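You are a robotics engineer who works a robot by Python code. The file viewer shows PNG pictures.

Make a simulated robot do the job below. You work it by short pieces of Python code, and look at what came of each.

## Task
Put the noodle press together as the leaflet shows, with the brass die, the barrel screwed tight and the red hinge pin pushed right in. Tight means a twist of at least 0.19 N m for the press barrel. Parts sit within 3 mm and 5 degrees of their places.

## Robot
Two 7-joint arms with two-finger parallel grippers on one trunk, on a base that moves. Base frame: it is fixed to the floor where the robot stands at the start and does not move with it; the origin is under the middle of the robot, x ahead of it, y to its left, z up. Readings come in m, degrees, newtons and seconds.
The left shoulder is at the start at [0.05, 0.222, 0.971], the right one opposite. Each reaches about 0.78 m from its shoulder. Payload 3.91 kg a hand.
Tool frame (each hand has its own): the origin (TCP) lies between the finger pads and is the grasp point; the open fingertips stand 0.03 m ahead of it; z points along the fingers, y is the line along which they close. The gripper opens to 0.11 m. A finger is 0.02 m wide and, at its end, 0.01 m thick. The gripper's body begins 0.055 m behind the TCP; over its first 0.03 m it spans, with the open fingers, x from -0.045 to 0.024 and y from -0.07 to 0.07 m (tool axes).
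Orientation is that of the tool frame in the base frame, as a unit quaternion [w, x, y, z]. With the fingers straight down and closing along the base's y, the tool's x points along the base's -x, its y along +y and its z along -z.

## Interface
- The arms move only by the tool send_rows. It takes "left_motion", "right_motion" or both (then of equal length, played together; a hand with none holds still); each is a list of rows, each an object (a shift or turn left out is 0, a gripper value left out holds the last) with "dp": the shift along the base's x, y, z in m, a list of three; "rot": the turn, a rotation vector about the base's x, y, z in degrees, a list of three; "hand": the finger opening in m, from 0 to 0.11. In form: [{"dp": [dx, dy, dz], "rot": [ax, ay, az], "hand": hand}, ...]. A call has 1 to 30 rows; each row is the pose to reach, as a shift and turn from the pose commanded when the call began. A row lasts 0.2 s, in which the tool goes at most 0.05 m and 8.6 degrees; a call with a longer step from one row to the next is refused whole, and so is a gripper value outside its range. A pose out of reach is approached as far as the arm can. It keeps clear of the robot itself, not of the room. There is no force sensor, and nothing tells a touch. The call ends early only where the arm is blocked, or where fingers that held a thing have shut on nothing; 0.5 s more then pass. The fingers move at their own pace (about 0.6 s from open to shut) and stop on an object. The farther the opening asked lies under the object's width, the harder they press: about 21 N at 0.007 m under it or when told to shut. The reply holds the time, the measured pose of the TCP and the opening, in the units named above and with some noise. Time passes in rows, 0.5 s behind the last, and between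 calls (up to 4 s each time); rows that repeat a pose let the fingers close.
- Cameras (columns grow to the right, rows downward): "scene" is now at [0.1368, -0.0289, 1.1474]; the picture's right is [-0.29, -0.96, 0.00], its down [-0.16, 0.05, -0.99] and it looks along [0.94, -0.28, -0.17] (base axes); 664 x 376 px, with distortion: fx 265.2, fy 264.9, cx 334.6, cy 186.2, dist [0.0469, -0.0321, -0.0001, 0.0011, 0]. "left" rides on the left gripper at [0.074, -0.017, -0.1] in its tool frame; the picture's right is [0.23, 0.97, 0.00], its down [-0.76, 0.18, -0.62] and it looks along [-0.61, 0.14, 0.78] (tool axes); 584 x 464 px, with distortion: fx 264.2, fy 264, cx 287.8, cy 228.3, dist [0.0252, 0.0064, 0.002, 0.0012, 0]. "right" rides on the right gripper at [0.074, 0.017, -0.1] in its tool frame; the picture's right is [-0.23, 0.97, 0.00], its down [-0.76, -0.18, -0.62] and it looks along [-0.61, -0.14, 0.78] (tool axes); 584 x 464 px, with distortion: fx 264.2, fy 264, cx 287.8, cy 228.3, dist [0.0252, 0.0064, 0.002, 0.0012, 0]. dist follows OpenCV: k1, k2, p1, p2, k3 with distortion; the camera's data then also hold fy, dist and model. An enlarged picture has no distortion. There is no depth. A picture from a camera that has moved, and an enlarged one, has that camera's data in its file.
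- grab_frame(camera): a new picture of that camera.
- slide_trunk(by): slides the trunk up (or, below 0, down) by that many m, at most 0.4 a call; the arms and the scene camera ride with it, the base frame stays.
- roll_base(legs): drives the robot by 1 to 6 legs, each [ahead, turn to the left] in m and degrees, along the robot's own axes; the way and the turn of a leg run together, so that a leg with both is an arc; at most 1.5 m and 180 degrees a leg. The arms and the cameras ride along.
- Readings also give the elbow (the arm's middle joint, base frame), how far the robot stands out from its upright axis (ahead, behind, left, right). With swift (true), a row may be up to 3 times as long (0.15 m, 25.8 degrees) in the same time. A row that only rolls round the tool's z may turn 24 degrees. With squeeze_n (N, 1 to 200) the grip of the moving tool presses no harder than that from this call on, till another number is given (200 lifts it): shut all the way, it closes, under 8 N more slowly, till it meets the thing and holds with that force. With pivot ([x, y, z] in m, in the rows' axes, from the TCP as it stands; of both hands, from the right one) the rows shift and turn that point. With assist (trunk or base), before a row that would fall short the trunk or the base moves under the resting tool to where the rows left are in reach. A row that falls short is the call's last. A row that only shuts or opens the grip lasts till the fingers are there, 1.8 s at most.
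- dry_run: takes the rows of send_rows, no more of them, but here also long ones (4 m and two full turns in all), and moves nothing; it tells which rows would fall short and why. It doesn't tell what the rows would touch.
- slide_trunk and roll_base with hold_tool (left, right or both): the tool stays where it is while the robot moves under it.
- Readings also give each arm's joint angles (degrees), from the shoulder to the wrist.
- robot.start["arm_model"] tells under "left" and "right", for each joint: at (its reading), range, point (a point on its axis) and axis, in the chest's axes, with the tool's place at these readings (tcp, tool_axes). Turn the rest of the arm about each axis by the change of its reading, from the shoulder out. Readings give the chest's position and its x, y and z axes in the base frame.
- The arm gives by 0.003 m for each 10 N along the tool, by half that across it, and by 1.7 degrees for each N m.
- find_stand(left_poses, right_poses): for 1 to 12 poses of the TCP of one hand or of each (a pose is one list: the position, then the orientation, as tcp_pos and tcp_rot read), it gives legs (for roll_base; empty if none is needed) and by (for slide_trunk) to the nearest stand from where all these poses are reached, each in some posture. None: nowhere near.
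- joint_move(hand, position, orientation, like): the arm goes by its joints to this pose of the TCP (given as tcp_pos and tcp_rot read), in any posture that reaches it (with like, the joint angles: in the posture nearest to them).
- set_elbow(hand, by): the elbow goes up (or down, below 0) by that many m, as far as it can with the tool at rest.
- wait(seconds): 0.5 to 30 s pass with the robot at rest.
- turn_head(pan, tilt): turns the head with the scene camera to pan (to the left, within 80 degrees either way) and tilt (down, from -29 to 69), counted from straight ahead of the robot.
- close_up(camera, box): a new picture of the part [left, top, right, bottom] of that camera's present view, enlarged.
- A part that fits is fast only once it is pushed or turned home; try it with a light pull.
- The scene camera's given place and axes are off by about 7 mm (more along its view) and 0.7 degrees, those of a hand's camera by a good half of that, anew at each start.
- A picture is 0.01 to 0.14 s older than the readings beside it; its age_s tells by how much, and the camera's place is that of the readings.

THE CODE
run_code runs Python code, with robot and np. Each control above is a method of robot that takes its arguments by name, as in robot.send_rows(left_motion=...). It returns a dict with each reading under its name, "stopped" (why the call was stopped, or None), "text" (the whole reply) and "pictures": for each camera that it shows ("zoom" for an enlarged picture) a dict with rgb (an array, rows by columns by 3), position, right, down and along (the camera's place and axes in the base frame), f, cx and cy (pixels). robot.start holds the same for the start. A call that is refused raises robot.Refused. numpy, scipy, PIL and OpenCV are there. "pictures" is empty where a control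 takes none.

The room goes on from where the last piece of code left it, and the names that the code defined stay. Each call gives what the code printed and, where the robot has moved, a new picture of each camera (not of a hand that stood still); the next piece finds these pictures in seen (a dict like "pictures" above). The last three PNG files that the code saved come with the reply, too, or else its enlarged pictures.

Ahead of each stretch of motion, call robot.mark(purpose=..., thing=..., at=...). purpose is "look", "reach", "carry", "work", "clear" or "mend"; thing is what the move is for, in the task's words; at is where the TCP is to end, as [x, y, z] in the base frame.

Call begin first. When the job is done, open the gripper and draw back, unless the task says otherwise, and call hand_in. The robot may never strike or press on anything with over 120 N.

Request:
begin()

```text
The code runs in /workdir/runs/start0.
t: 0.0
left_tcp_pos: [0.3905, 0.1006, 1.1901]
left_tcp_rot: [0.002, -0.001, 1.0, 0.0]
left_grip_width: 0.1099
left_joint angles: [157.4, 5.5, -132.9, 50.9, -22.2, 115.2, -145.9]
left_elbow: [0.1763, 0.2334, 1.2419]
right_tcp_pos: [0.286, -0.1855, 1.1576]
right_tcp_rot: [0.0, -0.001, 1.0, 0.001]
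right_grip_width: 0.1095
right_joint angles: [164.1, 36.3, -113.7, 89.0, -32.0, 115.2, -126.6]
right_elbow: [0.1254, -0.3858, 1.2124]
trunk travel left (down, up): [-0.213, 0.27]
robot x, y, heading: [-0.0003, 0.0007, 0.0]
stands out: [0.438, 0.293, 0.31, 0.456]
chest position: [-0.0001, 0.0004, 0.9698]
chest axes: [[1.0, 0.0, 0.0], [0.0, 1.0, 0.0], [0.0, 0.0, 1.0]]
head pan, tilt: [-16.6, 9.7]
at 0 s; pictures: scene, right, left
```

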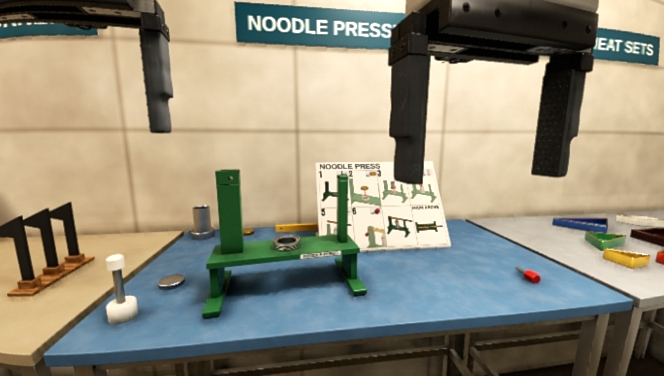

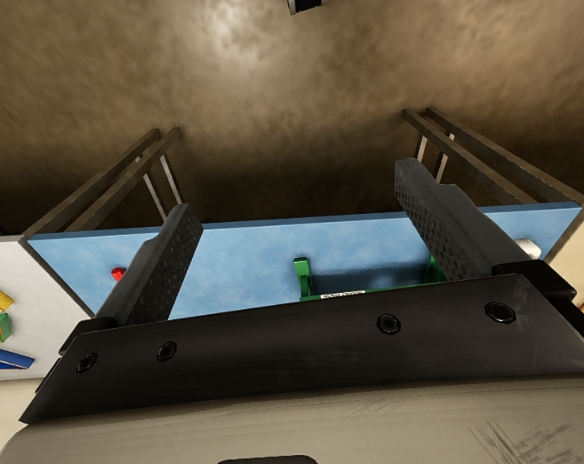

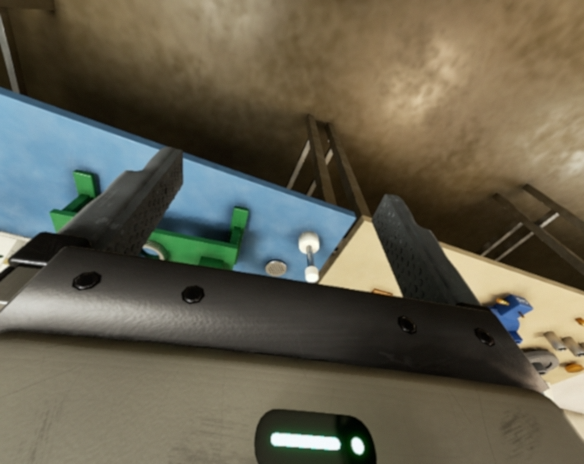

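```python
print(robot.start.keys())
print(robot.start['text'])
import json
print(robot.start['arm_model'])
from PIL import Image
def save(p,name): Image.fromarray(p['rgb']).save(name)
r=robot.close_up(camera='scene',box=[305,150,465,260])
print(r['text'])
print({k:v for k,v in r['pictures']['zoom'].items() if k!='rgb'})
save(r['pictures']['zoom'],'a.png')
r=robot.close_up(camera='scene',box=[90,155,385,330])
save(r['pictures']['zoom'],'b.png')
```

```text
dict_keys(['stopped', 'text', 't', 'left_tcp_pos', 'left_tcp_rot', 'left_grip_width', 'left_joint angles', 'left_elbow', 'right_tcp_pos', 'right_tcp_rot', 'right_grip_width', 'right_joint angles', 'right_elbow', 'trunk travel left (down, up)', 'robot x, y, heading', 'stands out', 'chest position', 'chest axes', 'head pan, tilt', 'pictures', 'arm_model'])
t: 0.0
left_tcp_pos: [0.3905, 0.1006, 1.1901]
left_tcp_rot: [0.002, -0.001, 1.0, 0.0]
left_grip_width: 0.1099
left_joint angles: [157.4, 5.5, -132.9, 50.9, -22.2, 115.2, -145.9]
left_elbow: [0.1763, 0.2334, 1.2419]
right_tcp_pos: [0.286, -0.1855, 1.1576]
right_tcp_rot: [0.0, -0.001, 1.0, 0.001]
right_grip_width: 0.1095
right_joint angles: [164.1, 36.3, -113.7, 89.0, -32.0, 115.2, -126.6]
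right_elbow: [0.1254, -0.3858, 1.2124]
trunk travel left (down, up): [-0.213, 0.27]
robot x, y, heading: [-0.0003, 0.0007, 0.0]
stands out: [0.438, 0.293, 0.31, 0.456]
chest position: [-0.0001, 0.0004, 0.9698]
chest axes: [[1.0, 0.0, 0.0], [0.0, 1.0, 0.0], [0.0, 0.0, 1.0]]
head pan, tilt: [-16.6, 9.7]
{'left': {'at': [157.45, 5.46, -132.88, 50.86, -22.21, 115.16, -145.94], 'range': [[-66.0, 170.0], [-23.0, 147.0], [-147.0, 147.0], [2.0, 144.0], [-164.0, 164.0], [-115.0, 115.0], [-172.0, 172.0]], 'point': [[0.05, 0.1578, 0.0], [0.05, 0.2222, 0.0], [0.0841, 0.2307, 0.0821], [0.1767, 0.2359, 0.2697], [0.2434, 0.2, 0.3258], [0.3901, 0.101, 0.4096], [0.3903, 0.1009, 0.3546]], 'axis': [[0.0, -1.0, 0.0], [-0.9235, 0.0, 0.3835], [-0.3818, -0.0951, -0.9193], [0.652, 0.6774, -0.3408], [-0.7491, 0.5058, -0.4277], [0.5592, 0.829, 0.001], [-0.0029, 0.0008, 1.0]], 'slides': [False, False, False, False, False, False, False], 'tcp': [0.3907, 0.1008, 0.2196], 'tool_axes': [[-1.0, -0.0011, -0.0029], [-0.001, 1.0, -0.0008], [0.0029, -0.0008, -1.0]]}, 'right': {'at': [164.08, 36.34, -113.68, 88.99, -32.03, 115.16, -126.55], 'range': [[-66.0, 170.0], [-23.0, 147.0], [-147.0, 147.0], [2.0, 144.0], [-164.0, 164.0], [-115.0, 115.0], [-172.0, 172.0]], 'point': [[0.05, -0.1578, 0.0], [0.05, -0.2222, 0.0], [0.0697, -0.2751, 0.0692], [0.1264, -0.3839, 0.2388], [0.1803, -0.329, 0.2933], [0.2859, -0.1866, 0.3766], [0.2859, -0.1866, 0.3216]], 'axis': [[0.0, -1.0, 0.0], [0.9617, 0.0, -0.2742], [0.2209, -0.5926, 0.7746], [-0.8154, 0.3235, 0.48], [0.5389, 0.7271, 0.4254], [-0.8034, 0.5955, 0.0], [0.0002, 0.0002, -1.0]], 'slides': [False, False, False, False, False, False, False], 'tcp': [0.2859, -0.1865, 0.1866], 'tool_axes': [[-1.0, -0.0001, -0.0002], [-0.0001, 1.0, 0.0002], [0.0002, 0.0002, -1.0]]}}
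3.43 times; it has an f, cx and cy of its own
{'position': array([ 0.1368, -0.0289,  1.1474]), 'right': array([-0.286 , -0.9582,  0.    ]), 'down': array([-0.1622,  0.0484, -0.9856]), 'along': array([ 0.9444, -0.2819, -0.1692]), 'f': 909.6, 'cx': 161.4, 'cy': 124.2, 'age_s': 0.024}
at 0 s; pictures: a.png, b.png
```

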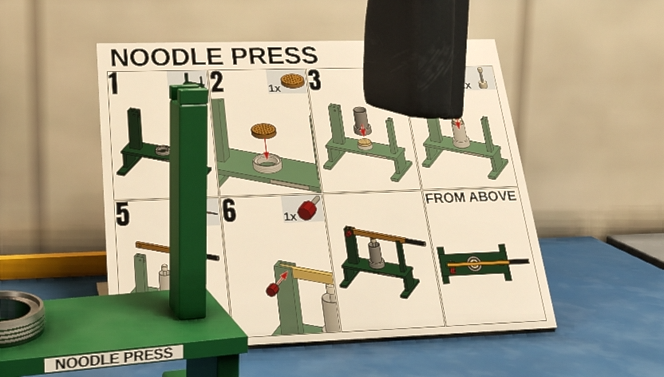

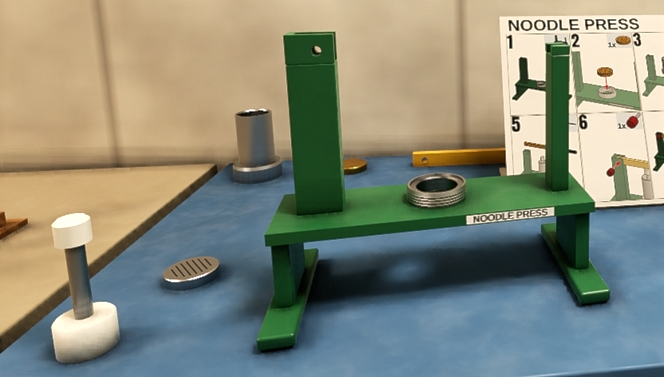

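```python
def cu(cam,box,name=None):
    r=robot.close_up(camera=cam,box=box)
    p=r['pictures']['zoom']
    if name: save(p,name)
    return p
cu('scene',[315,165,395,210],'a.png')
cu('scene',[370,165,450,210],'b.png')
cu('scene',[375,200,455,245],'c.png')
```

```text
at 0 s; pictures: a.png, b.png, c.png
```

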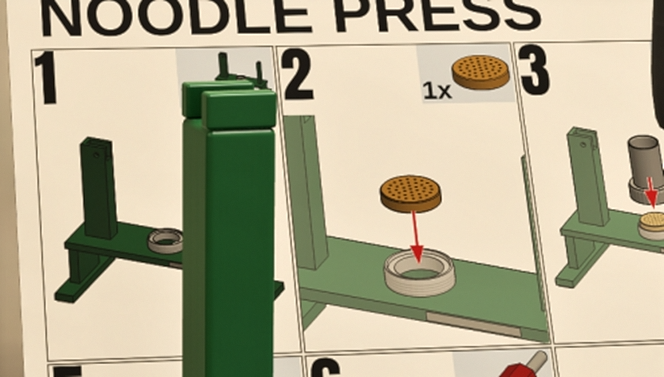

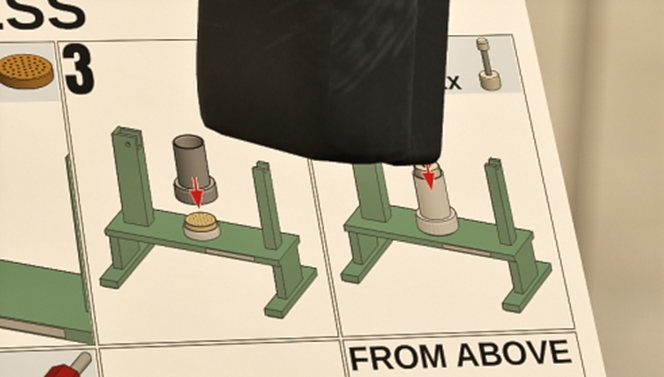

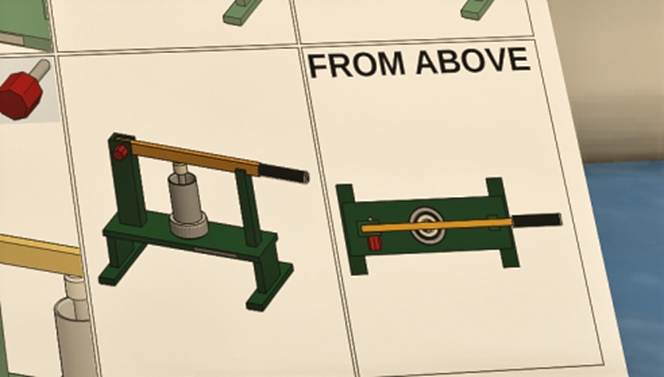

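```python
cu('scene',[315,203,405,253],'a.png')
cu('scene',[180,190,320,265],'b.png')
cu('scene',[490,250,570,295],'c.png')
```

```text
at 0 s; pictures: a.png, b.png, c.png
```

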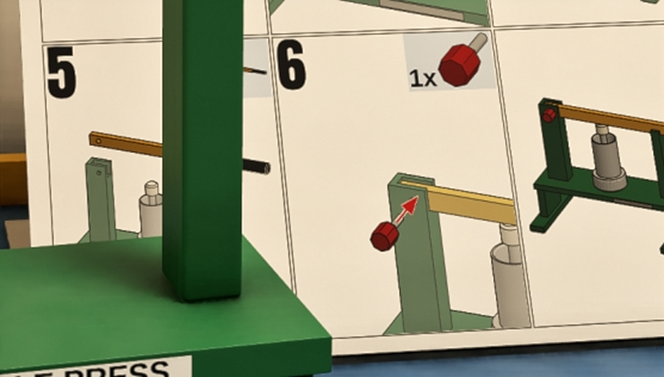

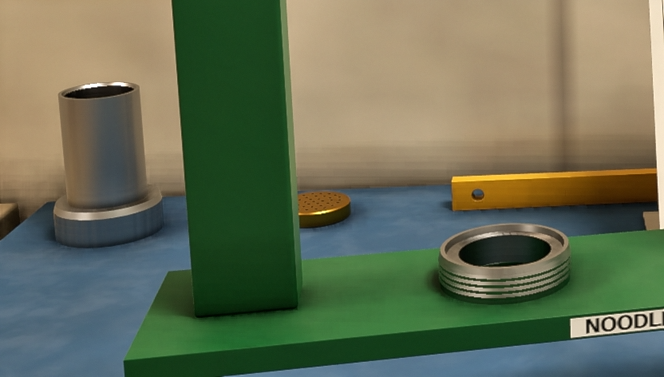

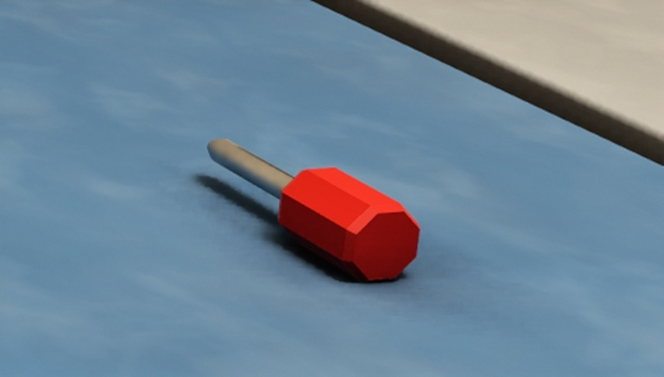

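```python
import cv2
from scipy.spatial.transform import Rotation as R
from scipy.optimize import least_squares
np.set_printoptions(precision=4,suppress=True,linewidth=150)
P0=robot.start['pictures']
for k,p in P0.items(): print(k,{a:b for a,b in p.items() if a!='rgb'})
def ray(p,u,v):
    if p.get('dist') is not None:
        K=np.array([[p['f'],0,p['cx']],[0,p.get('fy',p['f']),p['cy']],[0,0,1.]])
        x,y=cv2.undistortPoints(np.array([[[u,v]]],float),K,np.array(p['dist'],float))[0,0]
    else:
        x=(u-p['cx'])/p['f'];y=(v-p['cy'])/p.get('fy',p['f'])
    d=x*np.array(p['right'])+y*np.array(p['down'])+np.array(p['along'])
    return np.array(p['position'],float),d/np.linalg.norm(d)
def proj(p,X):
    X=np.atleast_2d(X)-np.array(p['position'])
    c=np.stack([X@np.array(p['right']),X@np.array(p['down']),X@np.array(p['along'])],1)
    K=np.array([[p['f'],0,p['cx']],[0,p.get('fy',p['f']),p['cy']],[0,0,1.]])
    d=np.array(p['dist'],float) if p.get('dist') is not None else np.zeros(5)
    return cv2.projectPoints(c,np.zeros(3),np.zeros(3),K,d)[0][:,0,:]
def onz(p,u,v,z):
    o,d=ray(p,u,v);return o+d*(z-o[2])/d[2]
def tri(*obs):
    A=np.zeros((3,3));b=np.zeros(3);rs=[ray(*o) for o in obs]
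    for o,d in rs:
        M=np.eye(3)-np.outer(d,d);A+=M;b+=M@o
    X=np.linalg.solve(A,b)
    return X,[float(np.linalg.norm(np.cross(X-o,d))) for o,d in rs]
zl=cu('left',[30,140,370,310],'a.png')
zr=cu('right',[270,230,450,320],'b.png')
zs=cu('scene',[185,225,385,335],'c.png')
```

```text
scene {'position': array([ 0.1368, -0.0289,  1.1474]), 'right': array([-0.286 , -0.9582,  0.    ]), 'down': array([-0.1622,  0.0484, -0.9856]), 'along': array([ 0.9444, -0.2819, -0.1692]), 'f': 265.2, 'cx': 334.6, 'cy': 186.2, 'fy': 264.9, 'dist': array([ 0.0469, -0.0321, -0.0001,  0.0011,  0.    ]), 'model': 'radial', 'age_s': 0.024}
right {'position': array([ 0.2121, -0.17  ,  1.2564]), 'right': array([ 0.2262,  0.9741, -0.001 ]), 'down': array([ 0.7621, -0.1763,  0.6229]), 'along': array([ 0.6065, -0.1418, -0.7823]), 'f': 264.2, 'cx': 287.8, 'cy': 228.3, 'fy': 264.0, 'dist': array([0.0252, 0.0064, 0.002 , 0.0012, 0.    ]), 'model': 'radial', 'age_s': 0.025}
left {'position': array([0.3167, 0.0842, 1.291 ]), 'right': array([-0.2292,  0.9734, -0.002 ]), 'down': array([0.7594, 0.1802, 0.6251]), 'along': array([ 0.6088,  0.1417, -0.7805]), 'f': 264.2, 'cx': 287.8, 'cy': 228.3, 'fy': 264.0, 'dist': array([0.0252, 0.0064, 0.002 , 0.0012, 0.    ]), 'model': 'radial', 'age_s': 0.054}
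at 0 s; pictures: a.png, b.png, c.png
```

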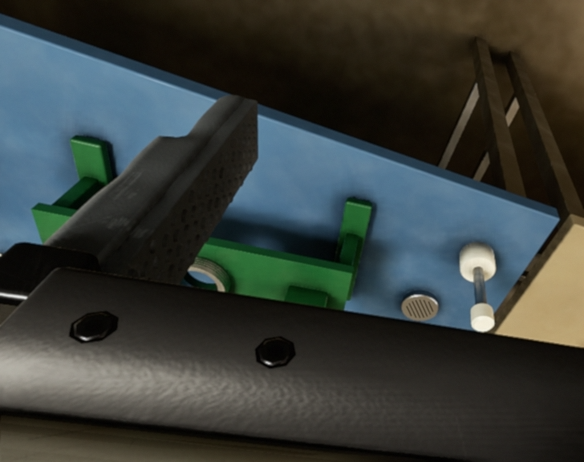

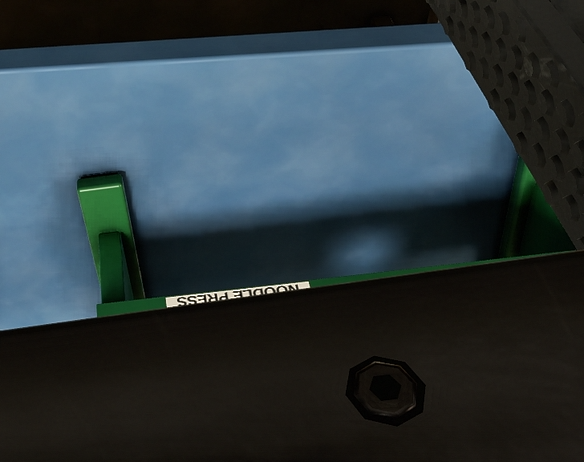

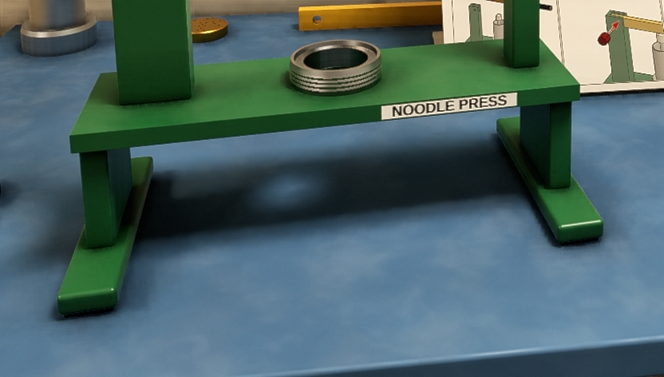

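```python
S,L,Rr=P0['scene'],P0['left'],P0['right']
print('corner FL',tri((S,43,356),(zl,558,216)))
print('corner FR',tri((S,633,299),(Rr,27,239)))
print('lfoot',tri((zs,87,297),(zl,360,204)))
print('rfoot',tri((zs,580,226),(zl,88,141),(zr,100,187)))
print('pin',tri((S,532,276),(Rr,118,273)))
print('cap',tri((S,115,257),(zl,483,323)))
print('steel',tri((S,171,280),(zl,420,308)))
print('ring',tri((zs,335,54),(zl,205,280)))
print('bench FL',tri((zs,70,137),(zl,352,272)))
print('bench FR',tri((zs,580,86),(zl,32,209)))
```

```text
corner FL (array([0.6239, 0.3133, 0.8075]), [0.002017754254982838, 0.002017754254982737])
corner FR (array([ 0.4676, -0.829 ,  0.7957]), [0.002080962514978998, 0.00208096251497909])
lfoot (array([0.6556, 0.0632, 0.819 ]), [0.0024567728580697726, 0.0024567728580698112])
rfoot (array([ 0.6409, -0.2405,  0.8241]), [0.005584082769505412, 0.0037692025017509686, 0.0059282019999794535])
pin (array([ 0.6081, -0.6988,  0.8025]), [0.0013700342460523042, 0.0013700342460525052])
cap (array([0.7104, 0.2287, 0.9313]), [0.0015260001064564801, 0.0015260001064565966])
steel (array([0.825 , 0.1744, 0.816 ]), [0.003115579218180397, 0.003115579218180403])
ring (array([ 0.721 , -0.0879,  0.9253]), [0.0011287127590376776, 0.0011287127590376203])
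bench FL (array([0.6894, 0.0706, 0.9043]), [0.0030253387478826497, 0.0030253387478826645])
bench FR (array([ 0.6757, -0.2541,  0.9047]), [0.0047525540436996585, 0.0047525540436995925])
at 0 s; pictures: none, as the robot has not moved
```

```python
zt=0.805
for n,(u,v) in dict(barrel=(203,236),brass=(249,233),leverL=(276,233),leverR=(318,231),leafBL=(322,254),leafBR=(451,247),tabBL=(187,231),tabBR=(465,219),tabFL=(43,356),tabFR=(633,299),plunger=(122,316),steel=(171,283),pin=(532,279)).items():
    print(n,onz(S,u,v,zt))
cu('scene',[90,240,200,330],'a.png')
cu('scene',[200,160,360,250],'b.png')
cu('scene',[400,195,520,265],'c.png')
```

```text
barrel [1.1606 0.1637 0.805 ]
brass [1.1444 0.0056 0.805 ]
leverL [ 1.1145 -0.091   0.805 ]
leverR [ 1.0904 -0.247   0.805 ]
leafBL [ 0.8827 -0.2113  0.805 ]
leafBR [ 0.8191 -0.6272  0.805 ]
tabBL [1.2382 0.2315 0.805 ]
tabBR [ 1.0643 -0.9049  0.805 ]
tabFL [0.6265 0.3176 0.805 ]
tabFR [ 0.4605 -0.8064  0.805 ]
plunger [0.7165 0.2361 0.805 ]
steel [0.8289 0.1794 0.805 ]
pin [ 0.5947 -0.6789  0.805 ]
at 0 s; pictures: a.png, b.png, c.png
```

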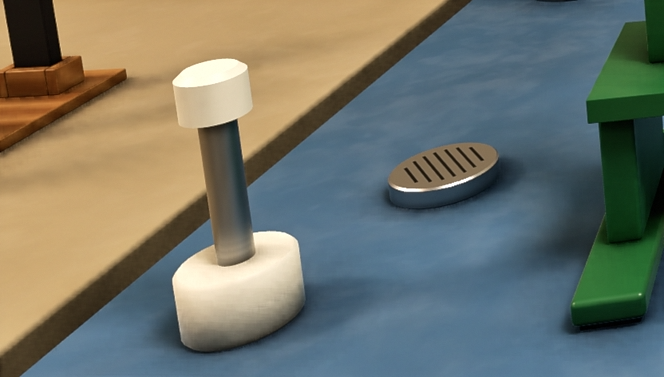

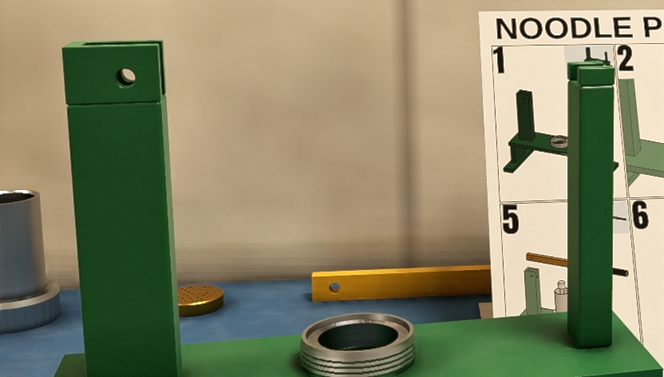

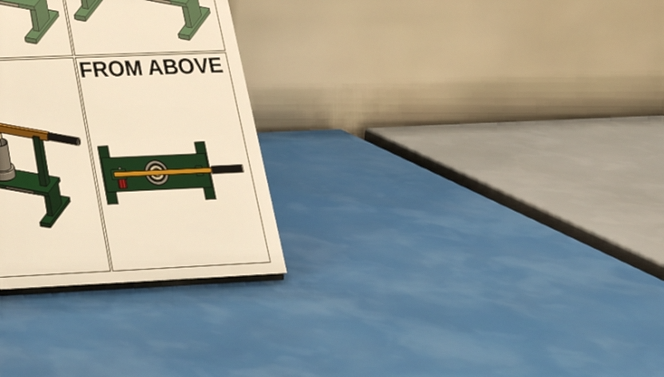

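```python
def onx(p,u,v,x):
    o,d=ray(p,u,v);return o+d*(x-o[0])/d[0]
print('post base',onz(zs,120,104,0.905),onz(zs,192,98,0.905),'r',onz(zs,512,68,.905),onz(zs,540,66,.905))
print('post top',onx(S,228,171,0.715),onx(S,343,175,0.71))
print('wheel',onz(Rr,305,10,0.03))
print('legs', onz(Rr,157,129,0),onz(Rr,177,128,0),onz(Rr,407,111,0),onz(Rr,430,108,0),onz(L,311,116,0),onz(L,328,123,0))
def Q(Rm): 
    q=R.from_matrix(Rm).as_quat(); return [float(q[3]),float(q[0]),float(q[1]),float(q[2])]
def M(q): return R.from_quat([q[1],q[2],q[3],q[0]]).as_matrix()
DOWN=np.diag([-1.,1,-1])
def Rz(a): return R.from_euler('z',a,degrees=True).as_matrix()
def Ry(a): return R.from_euler('y',a,degrees=True).as_matrix()
def Rx(a): return R.from_euler('x',a,degrees=True).as_matrix()
for tilt in (0,20,35,45):
    o=Ry(-tilt)@DOWN
    r=robot.find_stand(left_poses=[[1.144,0.006,0.835]+Q(o),[1.18,0.17,0.89]+Q(o)])
    print(tilt,o[:,2],r['text'])
o=Rz(82)@DOWN
print(robot.find_stand(right_poses=[[1.085,-0.28,0.84]+Q(o)])['text'])
cu('scene',[0,300,664,376],'a.png')
cu('right',[100,0,480,220],'b.png')
```

```text
post base [0.7265 0.0493 0.905 ] [0.723  0.0049 0.905 ] r [ 0.7122 -0.2128  0.905 ] [ 0.71   -0.2333  0.905 ]
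post top [0.715  0.0244 1.0862] [ 0.71   -0.2201  1.0698]
wheel [ 0.212  -0.1097  0.03  ]
legs [ 0.4725 -0.8569  0.    ] [ 0.4885 -0.7646  0.    ] [0.6538 0.2703 0.    ] [0.6646 0.367  0.    ] [0.6458 0.2696 0.    ] [0.6578 0.3568 0.    ]
0 [ 0.  0. -1.] legs: None
by: None
20 [ 0.342   0.     -0.9397] legs: [[0.0, 11.3], [0.3824, 0.0], [0.0, -71.3]]
by: 0.1
35 [ 0.5736  0.     -0.8192] legs: [[0.0, 11.3], [0.3824, 0.0], [0.0, -71.3]]
by: 0.0
45 [ 0.7071  0.     -0.7071] legs: [[0.0, 11.3], [0.3824, 0.0], [0.0, -71.3]]
by: 0.0
legs: [[0.0, -21.8], [0.4039, 0.0], [0.0, 111.8]]
by: -0.1
at 0 s; pictures: scene, a.png, b.png
```

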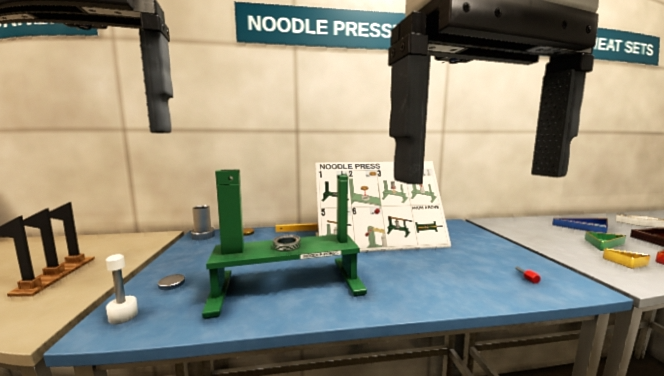

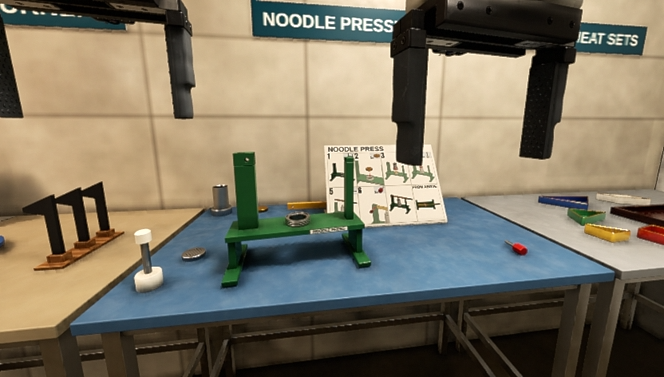

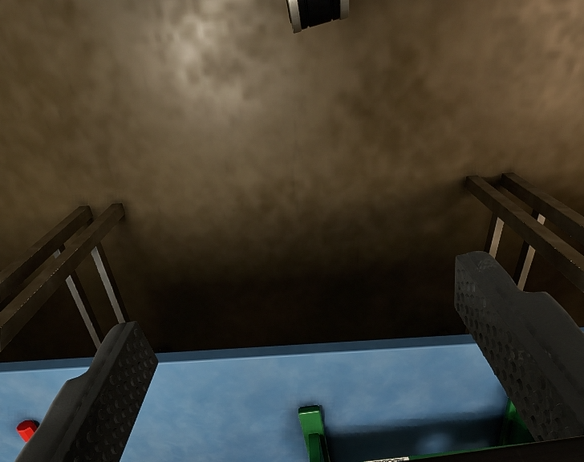

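```python
robot.mark(purpose='look',thing='noodle press parts',at=[0.39,0.10,1.39])
r=robot.slide_trunk(by=0.20)
r=robot.turn_head(pan=-10,tilt=45)
print(r['text'])
```

```text
t: 4.4
left_tcp_pos: [0.3903, 0.1001, 1.3901]
left_tcp_rot: [0.002, -0.001, 1.0, 0.0]
left_grip_width: 0.1099
left_joint angles: [157.4, 5.5, -132.7, 50.8, -22.3, 115.2, -145.9]
left_elbow: [0.1793, 0.2401, 1.4385]
right_tcp_pos: [0.2858, -0.1854, 1.3581]
right_tcp_rot: [0.0, -0.001, 1.0, 0.001]
right_grip_width: 0.1095
right_joint angles: [164.1, 36.3, -113.6, 88.9, -32.0, 115.2, -126.5]
right_elbow: [0.1284, -0.3824, 1.4072]
trunk travel left (down, up): [-0.413, 0.07]
robot x, y, heading: [-0.0003, 0.0007, 0.0]
stands out: [0.438, 0.293, 0.31, 0.456]
chest position: [0.0009, -0.0004, 1.1702]
chest axes: [[1.0, 0.0, 0.0], [0.0, 1.0, 0.0], [0.0, 0.0, 1.0]]
head pan, tilt: [-9.9, 44.9]
at 4 s; pictures: scene, right, left
```

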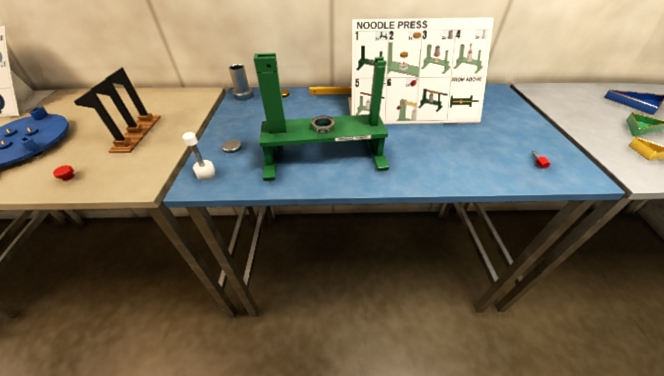

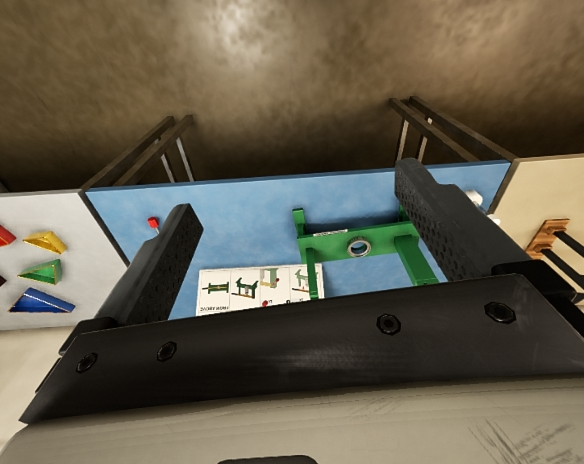

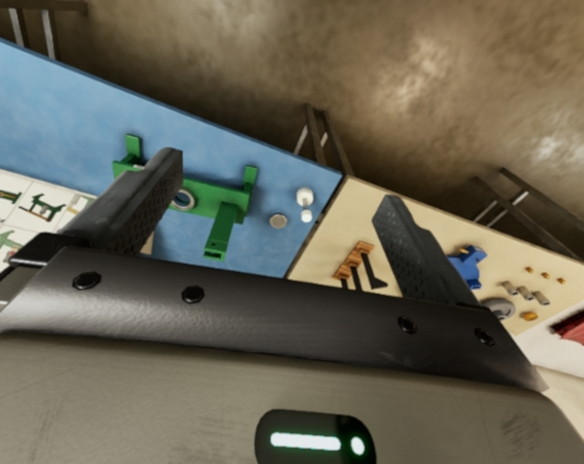

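```python
P1=dict(seen)
print({a:b for a,b in P1['scene'].items() if a!='rgb'})
z1a=cu('scene',[410,25,500,80],'a.png')
z1b=cu('scene',[220,45,400,145],'b.png')
z1c=cu('left',[140,150,330,290],'c.png')
```

```text
{'position': array([ 0.1259, -0.0151,  1.2874]), 'right': array([-0.1727, -0.985 ,  0.    ]), 'down': array([-0.6956,  0.122 , -0.708 ]), 'along': array([ 0.6974, -0.1223, -0.7062]), 'f': 265.2, 'cx': 334.6, 'cy': 186.2, 'fy': 264.9, 'dist': array([ 0.0469, -0.0321, -0.0001,  0.0011,  0.    ]), 'model': 'radial', 'age_s': 0.049}
at 4 s; pictures: a.png, b.png, c.png
```

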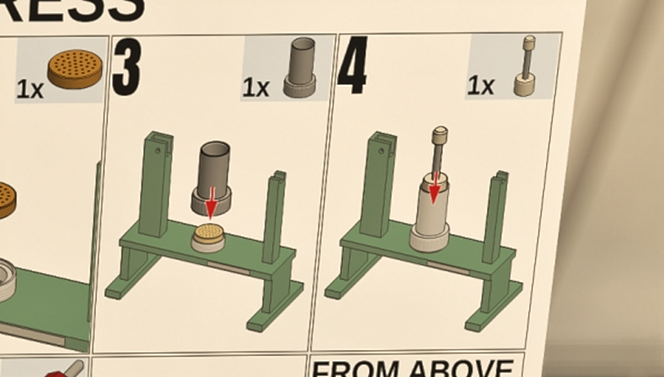

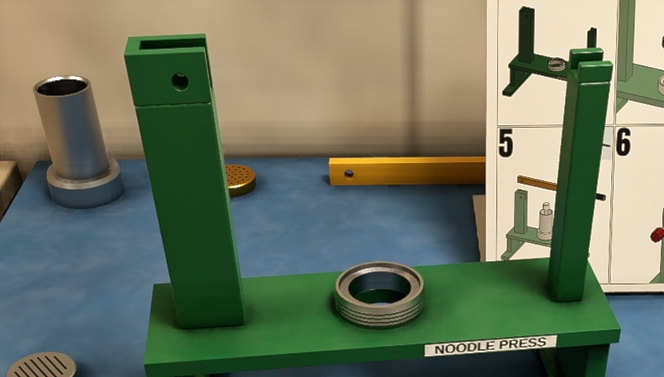

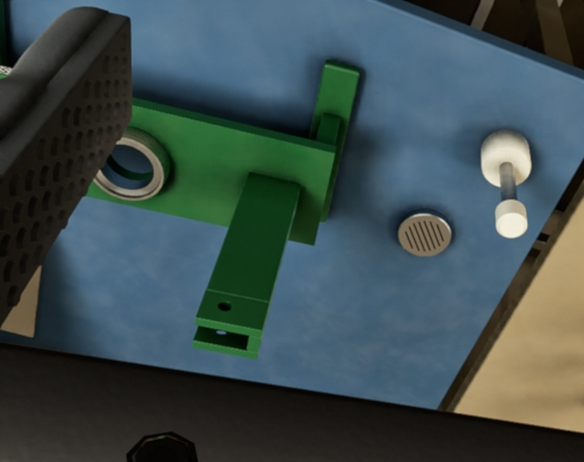

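```python
z1d=cu('right',[280,190,450,310],'a.png')
z1e=cu('scene',[222,55,362,115],'b.png')
z1f=cu('scene',[250,105,400,190],'c.png')
S1=P1['scene']
print('hole',tri((z1b,180,82),(z1c,224,306)))
print('ring',tri((z1b,379,283),(z1c,128,168)))
print('corner FL',tri((S1,164,202),(P1['left'],344,176),(P1['right'],511,163)))
print('corner FR',tri((S1,628,193),(P1['right'],86,193)))
print('BL',tri((S1,226,87),(S,187,231)))
print('BR',tri((S1,508,84),(S,465,219)))
print('leaf TL',tri((S1,351,18),(S,315,162)))
print('leaf BR',tri((S1,481,121),(S,451,246),(P1['right'],199,270)))
print('leaf TR',tri((S1,493,17),(S,432,160)))
```

```text
hole (array([0.7216, 0.0189, 1.0687]), [0.003132636648421595, 0.0031326366484216383])
ring (array([ 0.7289, -0.0918,  0.921 ]), [0.0018635036553846848, 0.0018635036553846013])
corner FL (array([0.6342, 0.3249, 0.7969]), [0.004784189969729793, 0.0031159529581229715, 0.007402692808676186])
corner FR (array([ 0.4619, -0.8175,  0.7992]), [0.005416429606179046, 0.005416429606179061])
BL (array([1.2523, 0.2374, 0.8002]), [0.0024136513211024894, 0.0024136513211025713])
BR (array([ 1.0493, -0.8877,  0.8111]), [0.0021174499150641143, 0.002117449915064071])
leaf TL (array([ 1.0338, -0.2251,  1.0749]), [0.0009990109848937371, 0.0009990109848937397])
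leaf BR (array([ 0.8367, -0.6446,  0.7984]), [0.0030392056223994724, 0.001828575660203373, 0.0012339728977831628])
leaf TR (array([ 0.947 , -0.6314,  1.0789]), [0.00044361610454459794, 0.00044361610454465926])
at 4 s; pictures: a.png, b.png, c.png
```

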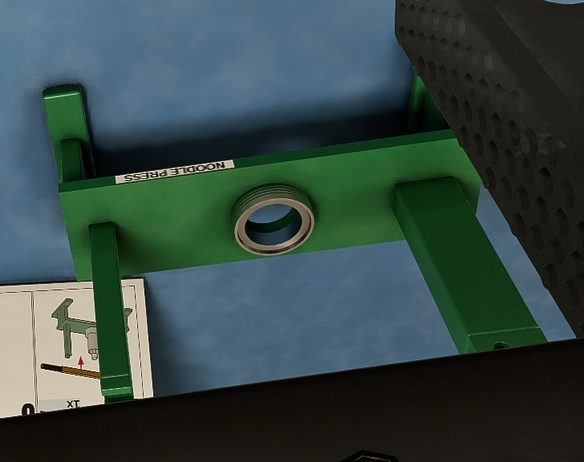

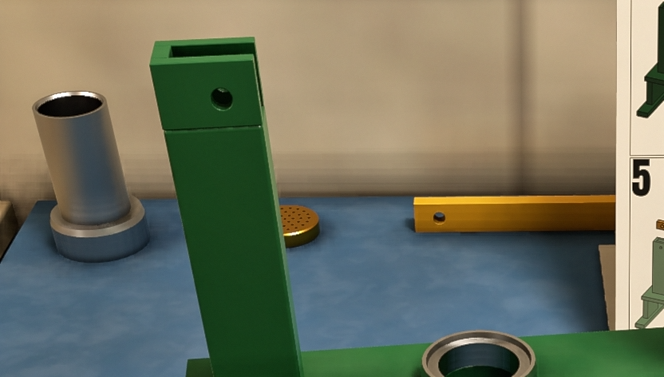

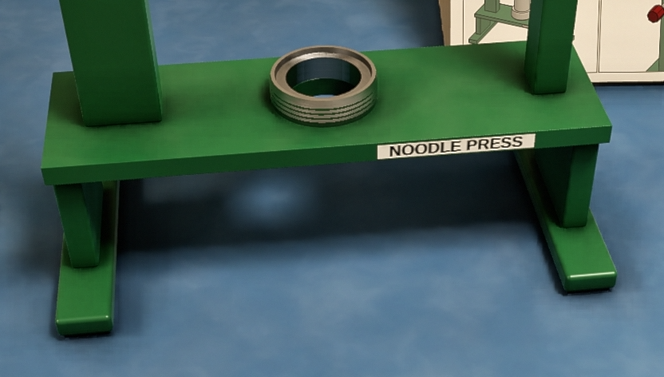

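```python
AM=robot.start['arm_model']
def fk(side,q):
    m=AM[side];T=np.eye(4);pts=[]
    for i in range(7):
        a=np.array(m['axis'][i]);a=a/np.linalg.norm(a);p=np.array(m['point'][i])
        pts.append(T[:3,:3]@p+T[:3,3])
        Ri=R.from_rotvec(a*np.radians(q[i]-m['at'][i])).as_matrix()
        Ti=np.eye(4);Ti[:3,:3]=Ri;Ti[:3,3]=p-Ri@p
        T=T@Ti
    tcp=T[:3,:3]@np.array(m['tcp'])+T[:3,3]
    Rt=T[:3,:3]@np.array(m['tool_axes']).T
    return tcp,Rt,np.array(pts)
for s in ('left','right'):
    print(fk(s,[0,0,0,0,0,0,0]))
    print(fk(s,[0,0,0,90,0,0,0])[:2])
print('wall',onz(S1,330,213,0),onz(S1,100,218,0),onz(S1,560,207,0))
print('legs',onz(S1,252,315,0),onz(S1,481,310,0),onz(S1,271,224,0),onz(S1,437,221,0))
for n,(u,v) in dict(barrelfront=(105,261),brassfront=(292,247),leverL=(415,232),leverR=(615,230),plateBL=(598,246)).items():
    print(n,onz(z1e,u,v,0.8))
```

```text
(array([ 0.0499,  0.2222, -0.7756]), array([[-1.    ,  0.    ,  0.    ],
       [-0.0001,  1.    ,  0.    ],
       [-0.    ,  0.    , -1.    ]]), array([[ 0.05  ,  0.1578,  0.    ],
       [ 0.05  ,  0.2222,  0.    ],
       [ 0.05  ,  0.2222, -0.0893],
       [ 0.07  ,  0.2222, -0.2976],
       [ 0.05  ,  0.2222, -0.3897],
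       [ 0.05  ,  0.2221, -0.5856],
       [ 0.0499,  0.2222, -0.6406]]))
(array([ 0.5479,  0.2222, -0.3177]), array([[ 0.    , -0.0001,  1.    ],
       [-0.    ,  1.    ,  0.0001],
       [-1.    ,  0.0001,  0.    ]]))
(array([ 0.05  , -0.222 , -0.7757]), array([[-1.    , -0.0001, -0.    ],
       [-0.0001,  1.    ,  0.    ],
       [ 0.    ,  0.    , -1.    ]]), array([[ 0.05  , -0.1578,  0.    ],
       [ 0.05  , -0.2222,  0.    ],
       [ 0.05  , -0.2222, -0.0893],
       [ 0.07  , -0.2222, -0.2977],
       [ 0.05  , -0.2221, -0.3898],
       [ 0.05  , -0.2221, -0.5857],
       [ 0.05  , -0.2221, -0.6407]]))
(array([ 0.548 , -0.222 , -0.3176]), array([[-0.    , -0.0001,  1.    ],
       [-0.0002,  1.    ,  0.0001],
       [-1.    , -0.0002, -0.    ]]))
wall [ 1.1688 -0.1688  0.    ] [1.3738 1.2093 0.    ] [ 0.9717 -1.5952  0.    ]
legs [0.6377 0.2803 0.    ] [ 0.4802 -0.7645  0.    ] [1.1465 0.1934 0.    ] [ 0.9974 -0.7949  0.    ]
barrelfront [1.1228 0.1596 0.8   ]
brassfront [1.1209 0.0107 0.8   ]
leverL [ 1.1299 -0.091   0.8   ]
leverR [ 1.1047 -0.2555  0.8   ]
plateBL [ 1.0795 -0.2357  0.8   ]
at 4 s; pictures: none, as the robot has not moved
```

```python
z1g=cu('scene',[200,190,520,330],'a.png')
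im=z1g['rgb'].astype(float)
Image.fromarray((255*(im/255)**0.5).astype(np.uint8)).resize((1328,754)).save('a.png')
z1h=cu('scene',[100,0,560,120],'b.png')
```

```text
at 4 s; pictures: a.png, b.png
```

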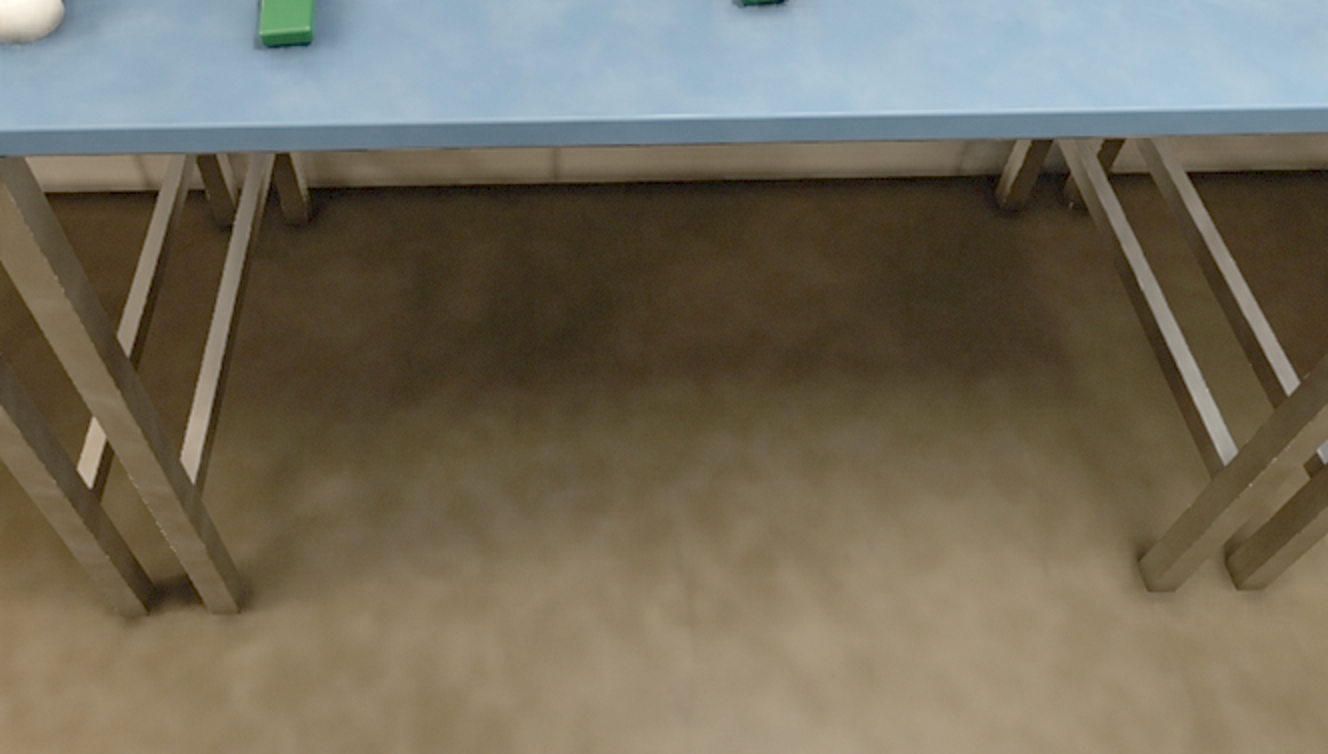

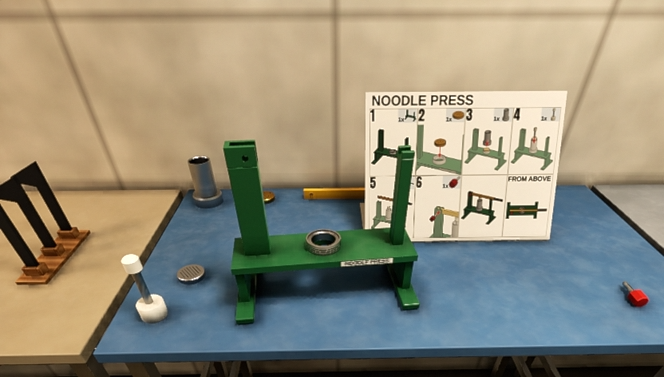

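```python
for n,(u,v) in dict(w1=(100,192),w2=(557,183),w3=(960,177),legFL=(222,613),legFR=(1160,590),legBL=(297,224),legBR=(1010,209)).items():
    print(n,onz(z1g,u/2,v/2,0))
print('seam x',tri((S,297,131),(z1h,335,14)))
```

```text
w1 [1.2624 0.4748 0.    ]
w2 [ 1.163  -0.1906  0.    ]
w3 [ 1.0706 -0.7841  0.    ]
legFL [0.6289 0.2748 0.    ]
legFR [ 0.4735 -0.7529  0.    ]
legBL [1.1529 0.1897 0.    ]
legBR [ 1.0016 -0.8303  0.    ]
seam x (array([ 1.1883, -0.1904,  1.1842]), [5.025795715725378e-05, 5.0257957157286925e-05])
at 4 s; pictures: none, as the robot has not moved
```

```python
z=cu('scene',[0,366,664,376],'a.png');print({a:b for a,b in z.items() if a!='rgb'});z1i=z
z=cu('right',[0,0,584,10],'b.png');print({a:b for a,b in z.items() if a!='rgb'});z1j=z
z=cu('left',[0,0,584,10],'c.png');print({a:b for a,b in z.items() if a!='rgb'});z1k=z
```

```text
{'position': array([ 0.1259, -0.0151,  1.2874]), 'right': array([-0.1727, -0.985 ,  0.    ]), 'down': array([-0.6956,  0.122 , -0.708 ]), 'along': array([ 0.6974, -0.1223, -0.7062]), 'f': 243.7, 'cx': 341.6, 'cy': 167.1, 'age_s': 0.049}
{'position': array([ 0.212 , -0.1685,  1.457 ]), 'right': array([0.2263, 0.9741, 0.0007]), 'down': array([ 0.7618, -0.1775,  0.623 ]), 'along': array([ 0.607 , -0.1404, -0.7822]), 'f': 279.7, 'cx': 289.2, 'cy': 244.9, 'age_s': 0.051}
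{'position': array([0.3156, 0.0855, 1.4888]), 'right': array([-0.2262,  0.9741, -0.0017]), 'down': array([0.7593, 0.1774, 0.6261]), 'along': array([ 0.6101,  0.1404, -0.7798]), 'f': 279.7, 'cx': 289.2, 'cy': 244.9, 'age_s': 0.046}
at 4 s; pictures: a.png, b.png, c.png
```

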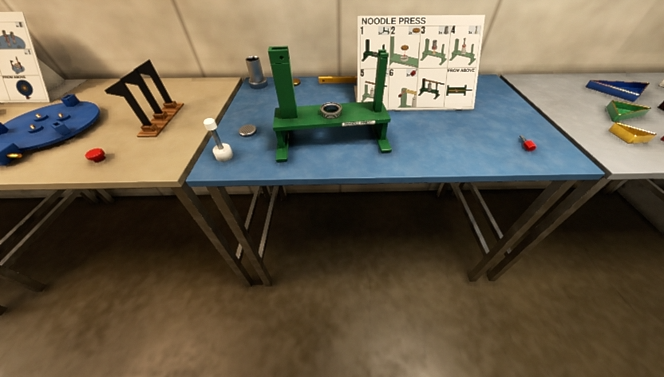

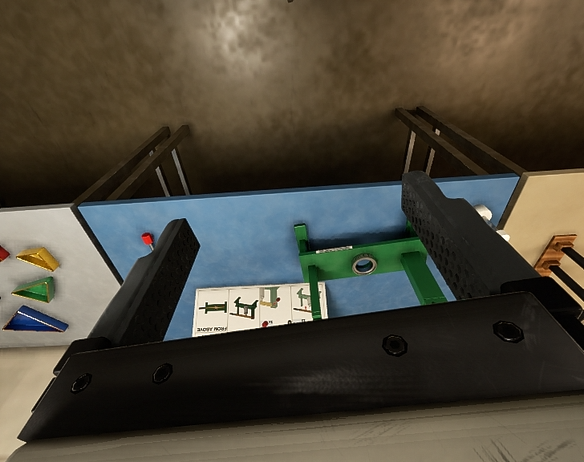

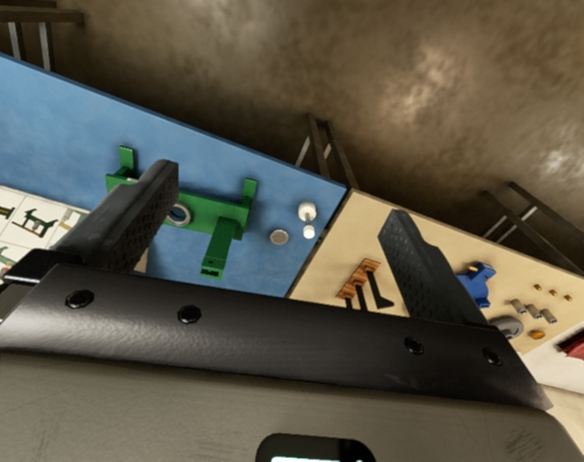

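```python
r=robot.turn_head(pan=0,tilt=69)
print({a:b for a,b in r['pictures']['scene'].items() if a!='rgb'})
```

```text
Traceback (most recent call last):
  File "code15", line 2, in <module>
    print({a:b for a,b in r['pictures']['scene'].items() if a!='rgb'})
                          ~~~~~~~~~~~~~^^^^^^^^^
KeyError: 'scene'
at 6 s; pictures: scene
```

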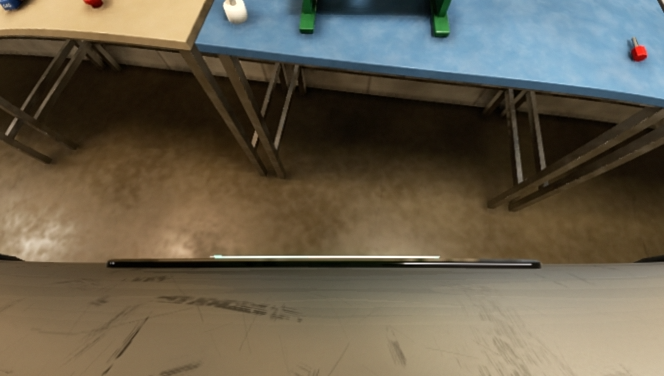

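```python
from scipy.spatial.transform import Slerp
from scipy.ndimage import gaussian_filter1d
last=r; cmd={}
def sync(r,sides=('left','right')):
    global last; last=r
    for s in sides: cmd[s]=[np.array(r[s+'_tcp_pos'],float),M(r[s+'_tcp_rot']),cmd[s][2] if s in cmd else 0.11]
sync(r)
def plan(side,wps,v=0.04,w=8.0,n=None,blend=0.8):
    """wps: (p,R,hand), None keeps the last. Gives eased poses, one per row."""
    ps=[cmd[side][0]];Rs=[cmd[side][1]];hs=[cmd[side][2]];s=[0.]
    for wp in wps:
        p,Rm,h=wp[:3]; vv=wp[3] if len(wp)>3 else v
        p=ps[-1] if p is None else np.array(p,float);Rm=Rs[-1] if Rm is None else Rm;h=hs[-1] if h is None else h
        a=np.degrees(R.from_matrix(Rm@Rs[-1].T).magnitude())
        s.append(s[-1]+max(np.linalg.norm(p-ps[-1])/vv,a/w,1e-3));ps.append(p);Rs.append(Rm);hs.append(h)
    s=np.array(s);ps=np.array(ps);Lr=s[-1]
    if n is None: n=int(np.ceil(Lr+(1.0 if Lr>1.5 else 0)))
    wt=np.ones(n)
    if n>2: wt[0]=wt[-1]=0.5
    t=np.cumsum(wt)/wt.sum()*Lr; t[-1]=Lr
    sl=Slerp(s,R.from_matrix(np.array(Rs)));out=[]
    for ti in t:
        b=min(blend,ti,Lr-ti); tt=np.clip(ti+np.linspace(-b,b,9),0,Lr)
        p=np.array([np.interp(tt,s,ps[:,k]).mean() for k in range(3)])
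        out.append((p,sl(tt).mean().as_matrix(),float(np.interp(ti,s,hs))))
    return out
def torows(side,poses):
    p0,R0,h0=cmd[side];rows=[]
    for p,Rm,h in poses:
        row=dict(dp=[float(x) for x in p-p0],rot=[float(x) for x in R.from_matrix(Rm@R0.T).as_rotvec(degrees=True)])
        if any(abs(q[2]-h0)>1e-6 for q in poses): row['hand']=float(np.clip(h,0,0.11))
        rows.append(row)
    return rows
def show(r,side):
    e=np.array(r[side+'_tcp_pos'])-cmd[side][0]; a=R.from_matrix(M(r[side+'_tcp_rot'])@cmd[side][1].T).as_rotvec(degrees=True)
    print('t',r['t'],side,np.array(r[side+'_tcp_pos']),'err mm',(e*1000).round(1),'deg',a.round(2),'grip',r[side+'_grip_width'],'q',np.array(r[side+'_joint angles']),'elbow',np.array(r[side+'_elbow']),'chest z',r['chest position'][2],'STOP '+str(r['stopped']) if r['stopped'] else '')
LOG=[]
def play(side,poses,quiet=False,**kw):
    global last
    for i in range(0,len(poses),30):
        ch=poses[i:i+30]
        r=robot.send_rows(**{side+'_motion':torows(side,ch)},**kw);last=r;LOG.append(r)
        cmd[side]=list(ch[-1])
        if not quiet or r['stopped']: show(r,side)
        if r['stopped']:
            print(r['text']);sync(r,(side,));raise RuntimeError('stopped')
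    return r
def go(side,wps,v=0.04,w=8.0,n=None,blend=0.8,**kw): return play(side,plan(side,wps,v,w,n,blend),**kw)
def dry(side,wps,v=0.04,w=8.0):
    ps=plan(side,wps,v,w)
    if len(ps)>30: ps=plan(side,wps,v,w,n=30)
    r=robot.dry_run(**{side+'_motion':torows(side,ps)});print(r['text']);return r
wp=[([0.44,0.20,1.28],Rz(170)@DOWN,0.085)]
d=dry('left',wp)
```

```text
every row is in reach
at 6 s; pictures: scene
```

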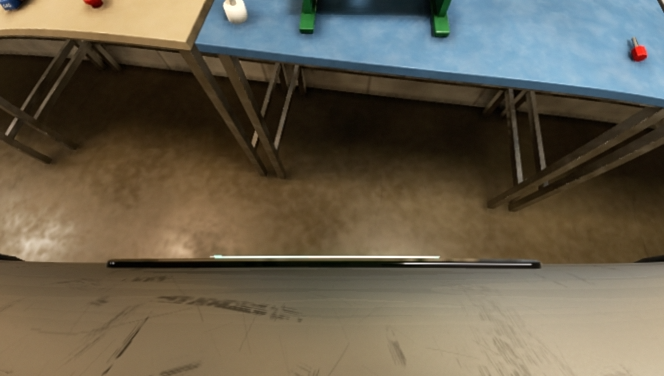

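```python
P2=dict(seen)
robot.mark(purpose='reach',thing='brass die',at=[0.44,0.20,1.28])
r=go('left',wp)
```

```text
t 10.6 left [0.4418 0.2002 1.2807] err mm [1.8 0.2 0.7] deg [-0.22  0.13  0.02] grip 0.0861 q [ 148.9   27.2 -128.5   73.7  -41.2  101.5   23.5] elbow [0.2014 0.3435 1.3957] chest z 1.1717
at 11 s; pictures: scene, left
```

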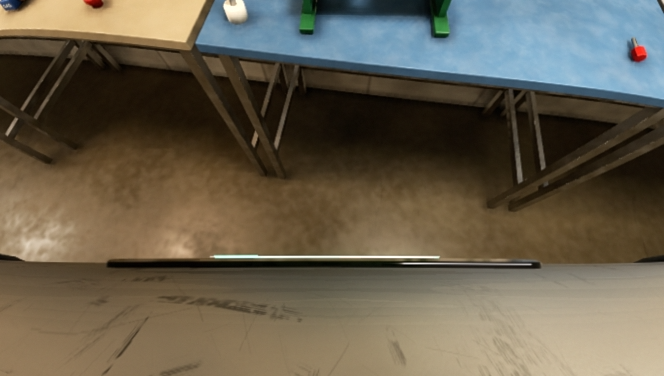

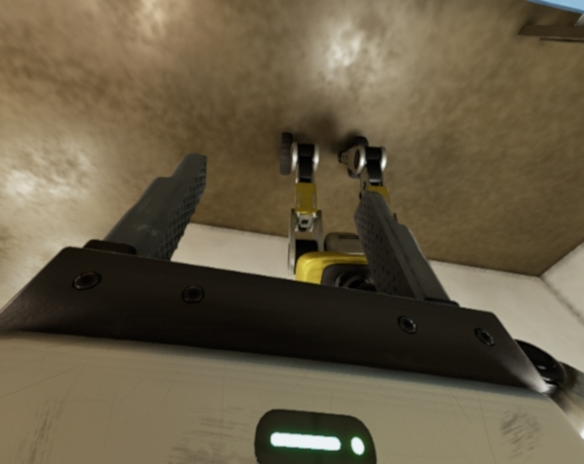

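```python
P3=dict(seen)
z3=cu('left',[230,110,450,310],'a.png')
Image.fromarray(z3['rgb'][::-1,::-1]).resize((1168,928)).save('a.png')
L3=P3['left']
print(L3['position'])
for n,(u,v) in dict(lw=(287,150),lknee=(306,143),rknee=(373,147),yellow=(320,253),grey=(340,234),mid=(305,212)).items():
    o,d=ray(L3,u,v);print(n,[ (o+d*(y-o[1])/d[1]).round(3) for y in (0.18,0.11,0.05,0,-0.11)])
```

```text
[0.5166 0.2054 1.38  ]
lw [array([0.01 , 0.18 , 0.131]), array([-1.384,  0.11 , -3.313]), array([-2.58 ,  0.05 , -6.264]), array([-3.576,  0.   , -8.723]), array([ -5.768,  -0.11 , -14.134])]
lknee [array([0.413, 0.18 , 1.103]), array([0.128, 0.11 , 0.341]), array([-0.116,  0.05 , -0.313]), array([-0.319, -0.   , -0.857]), array([-0.767, -0.11 , -2.055])]
rknee [array([0.489, 0.18 , 1.308]), array([0.415, 0.11 , 1.109]), array([0.351, 0.05 , 0.939]), array([0.297, 0.   , 0.797]), array([ 0.18 , -0.11 ,  0.485])]
yellow [array([0.407, 0.18 , 1.265]), array([0.106, 0.11 , 0.949]), array([-0.152,  0.05 ,  0.679]), array([-0.367,  0.   ,  0.453]), array([-0.84 , -0.11 , -0.043])]
grey [array([0.448, 0.18 , 1.296]), array([0.259, 0.11 , 1.065]), array([0.097, 0.05 , 0.867]), array([-0.039, -0.   ,  0.702]), array([-0.336, -0.11 ,  0.339])]
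mid [array([0.368, 0.18 , 1.166]), array([-0.043,  0.11 ,  0.577]), array([-0.395,  0.05 ,  0.071]), array([-0.688, -0.   , -0.35 ]), array([-1.333, -0.11 , -1.276])]
at 11 s; pictures: a.png
```

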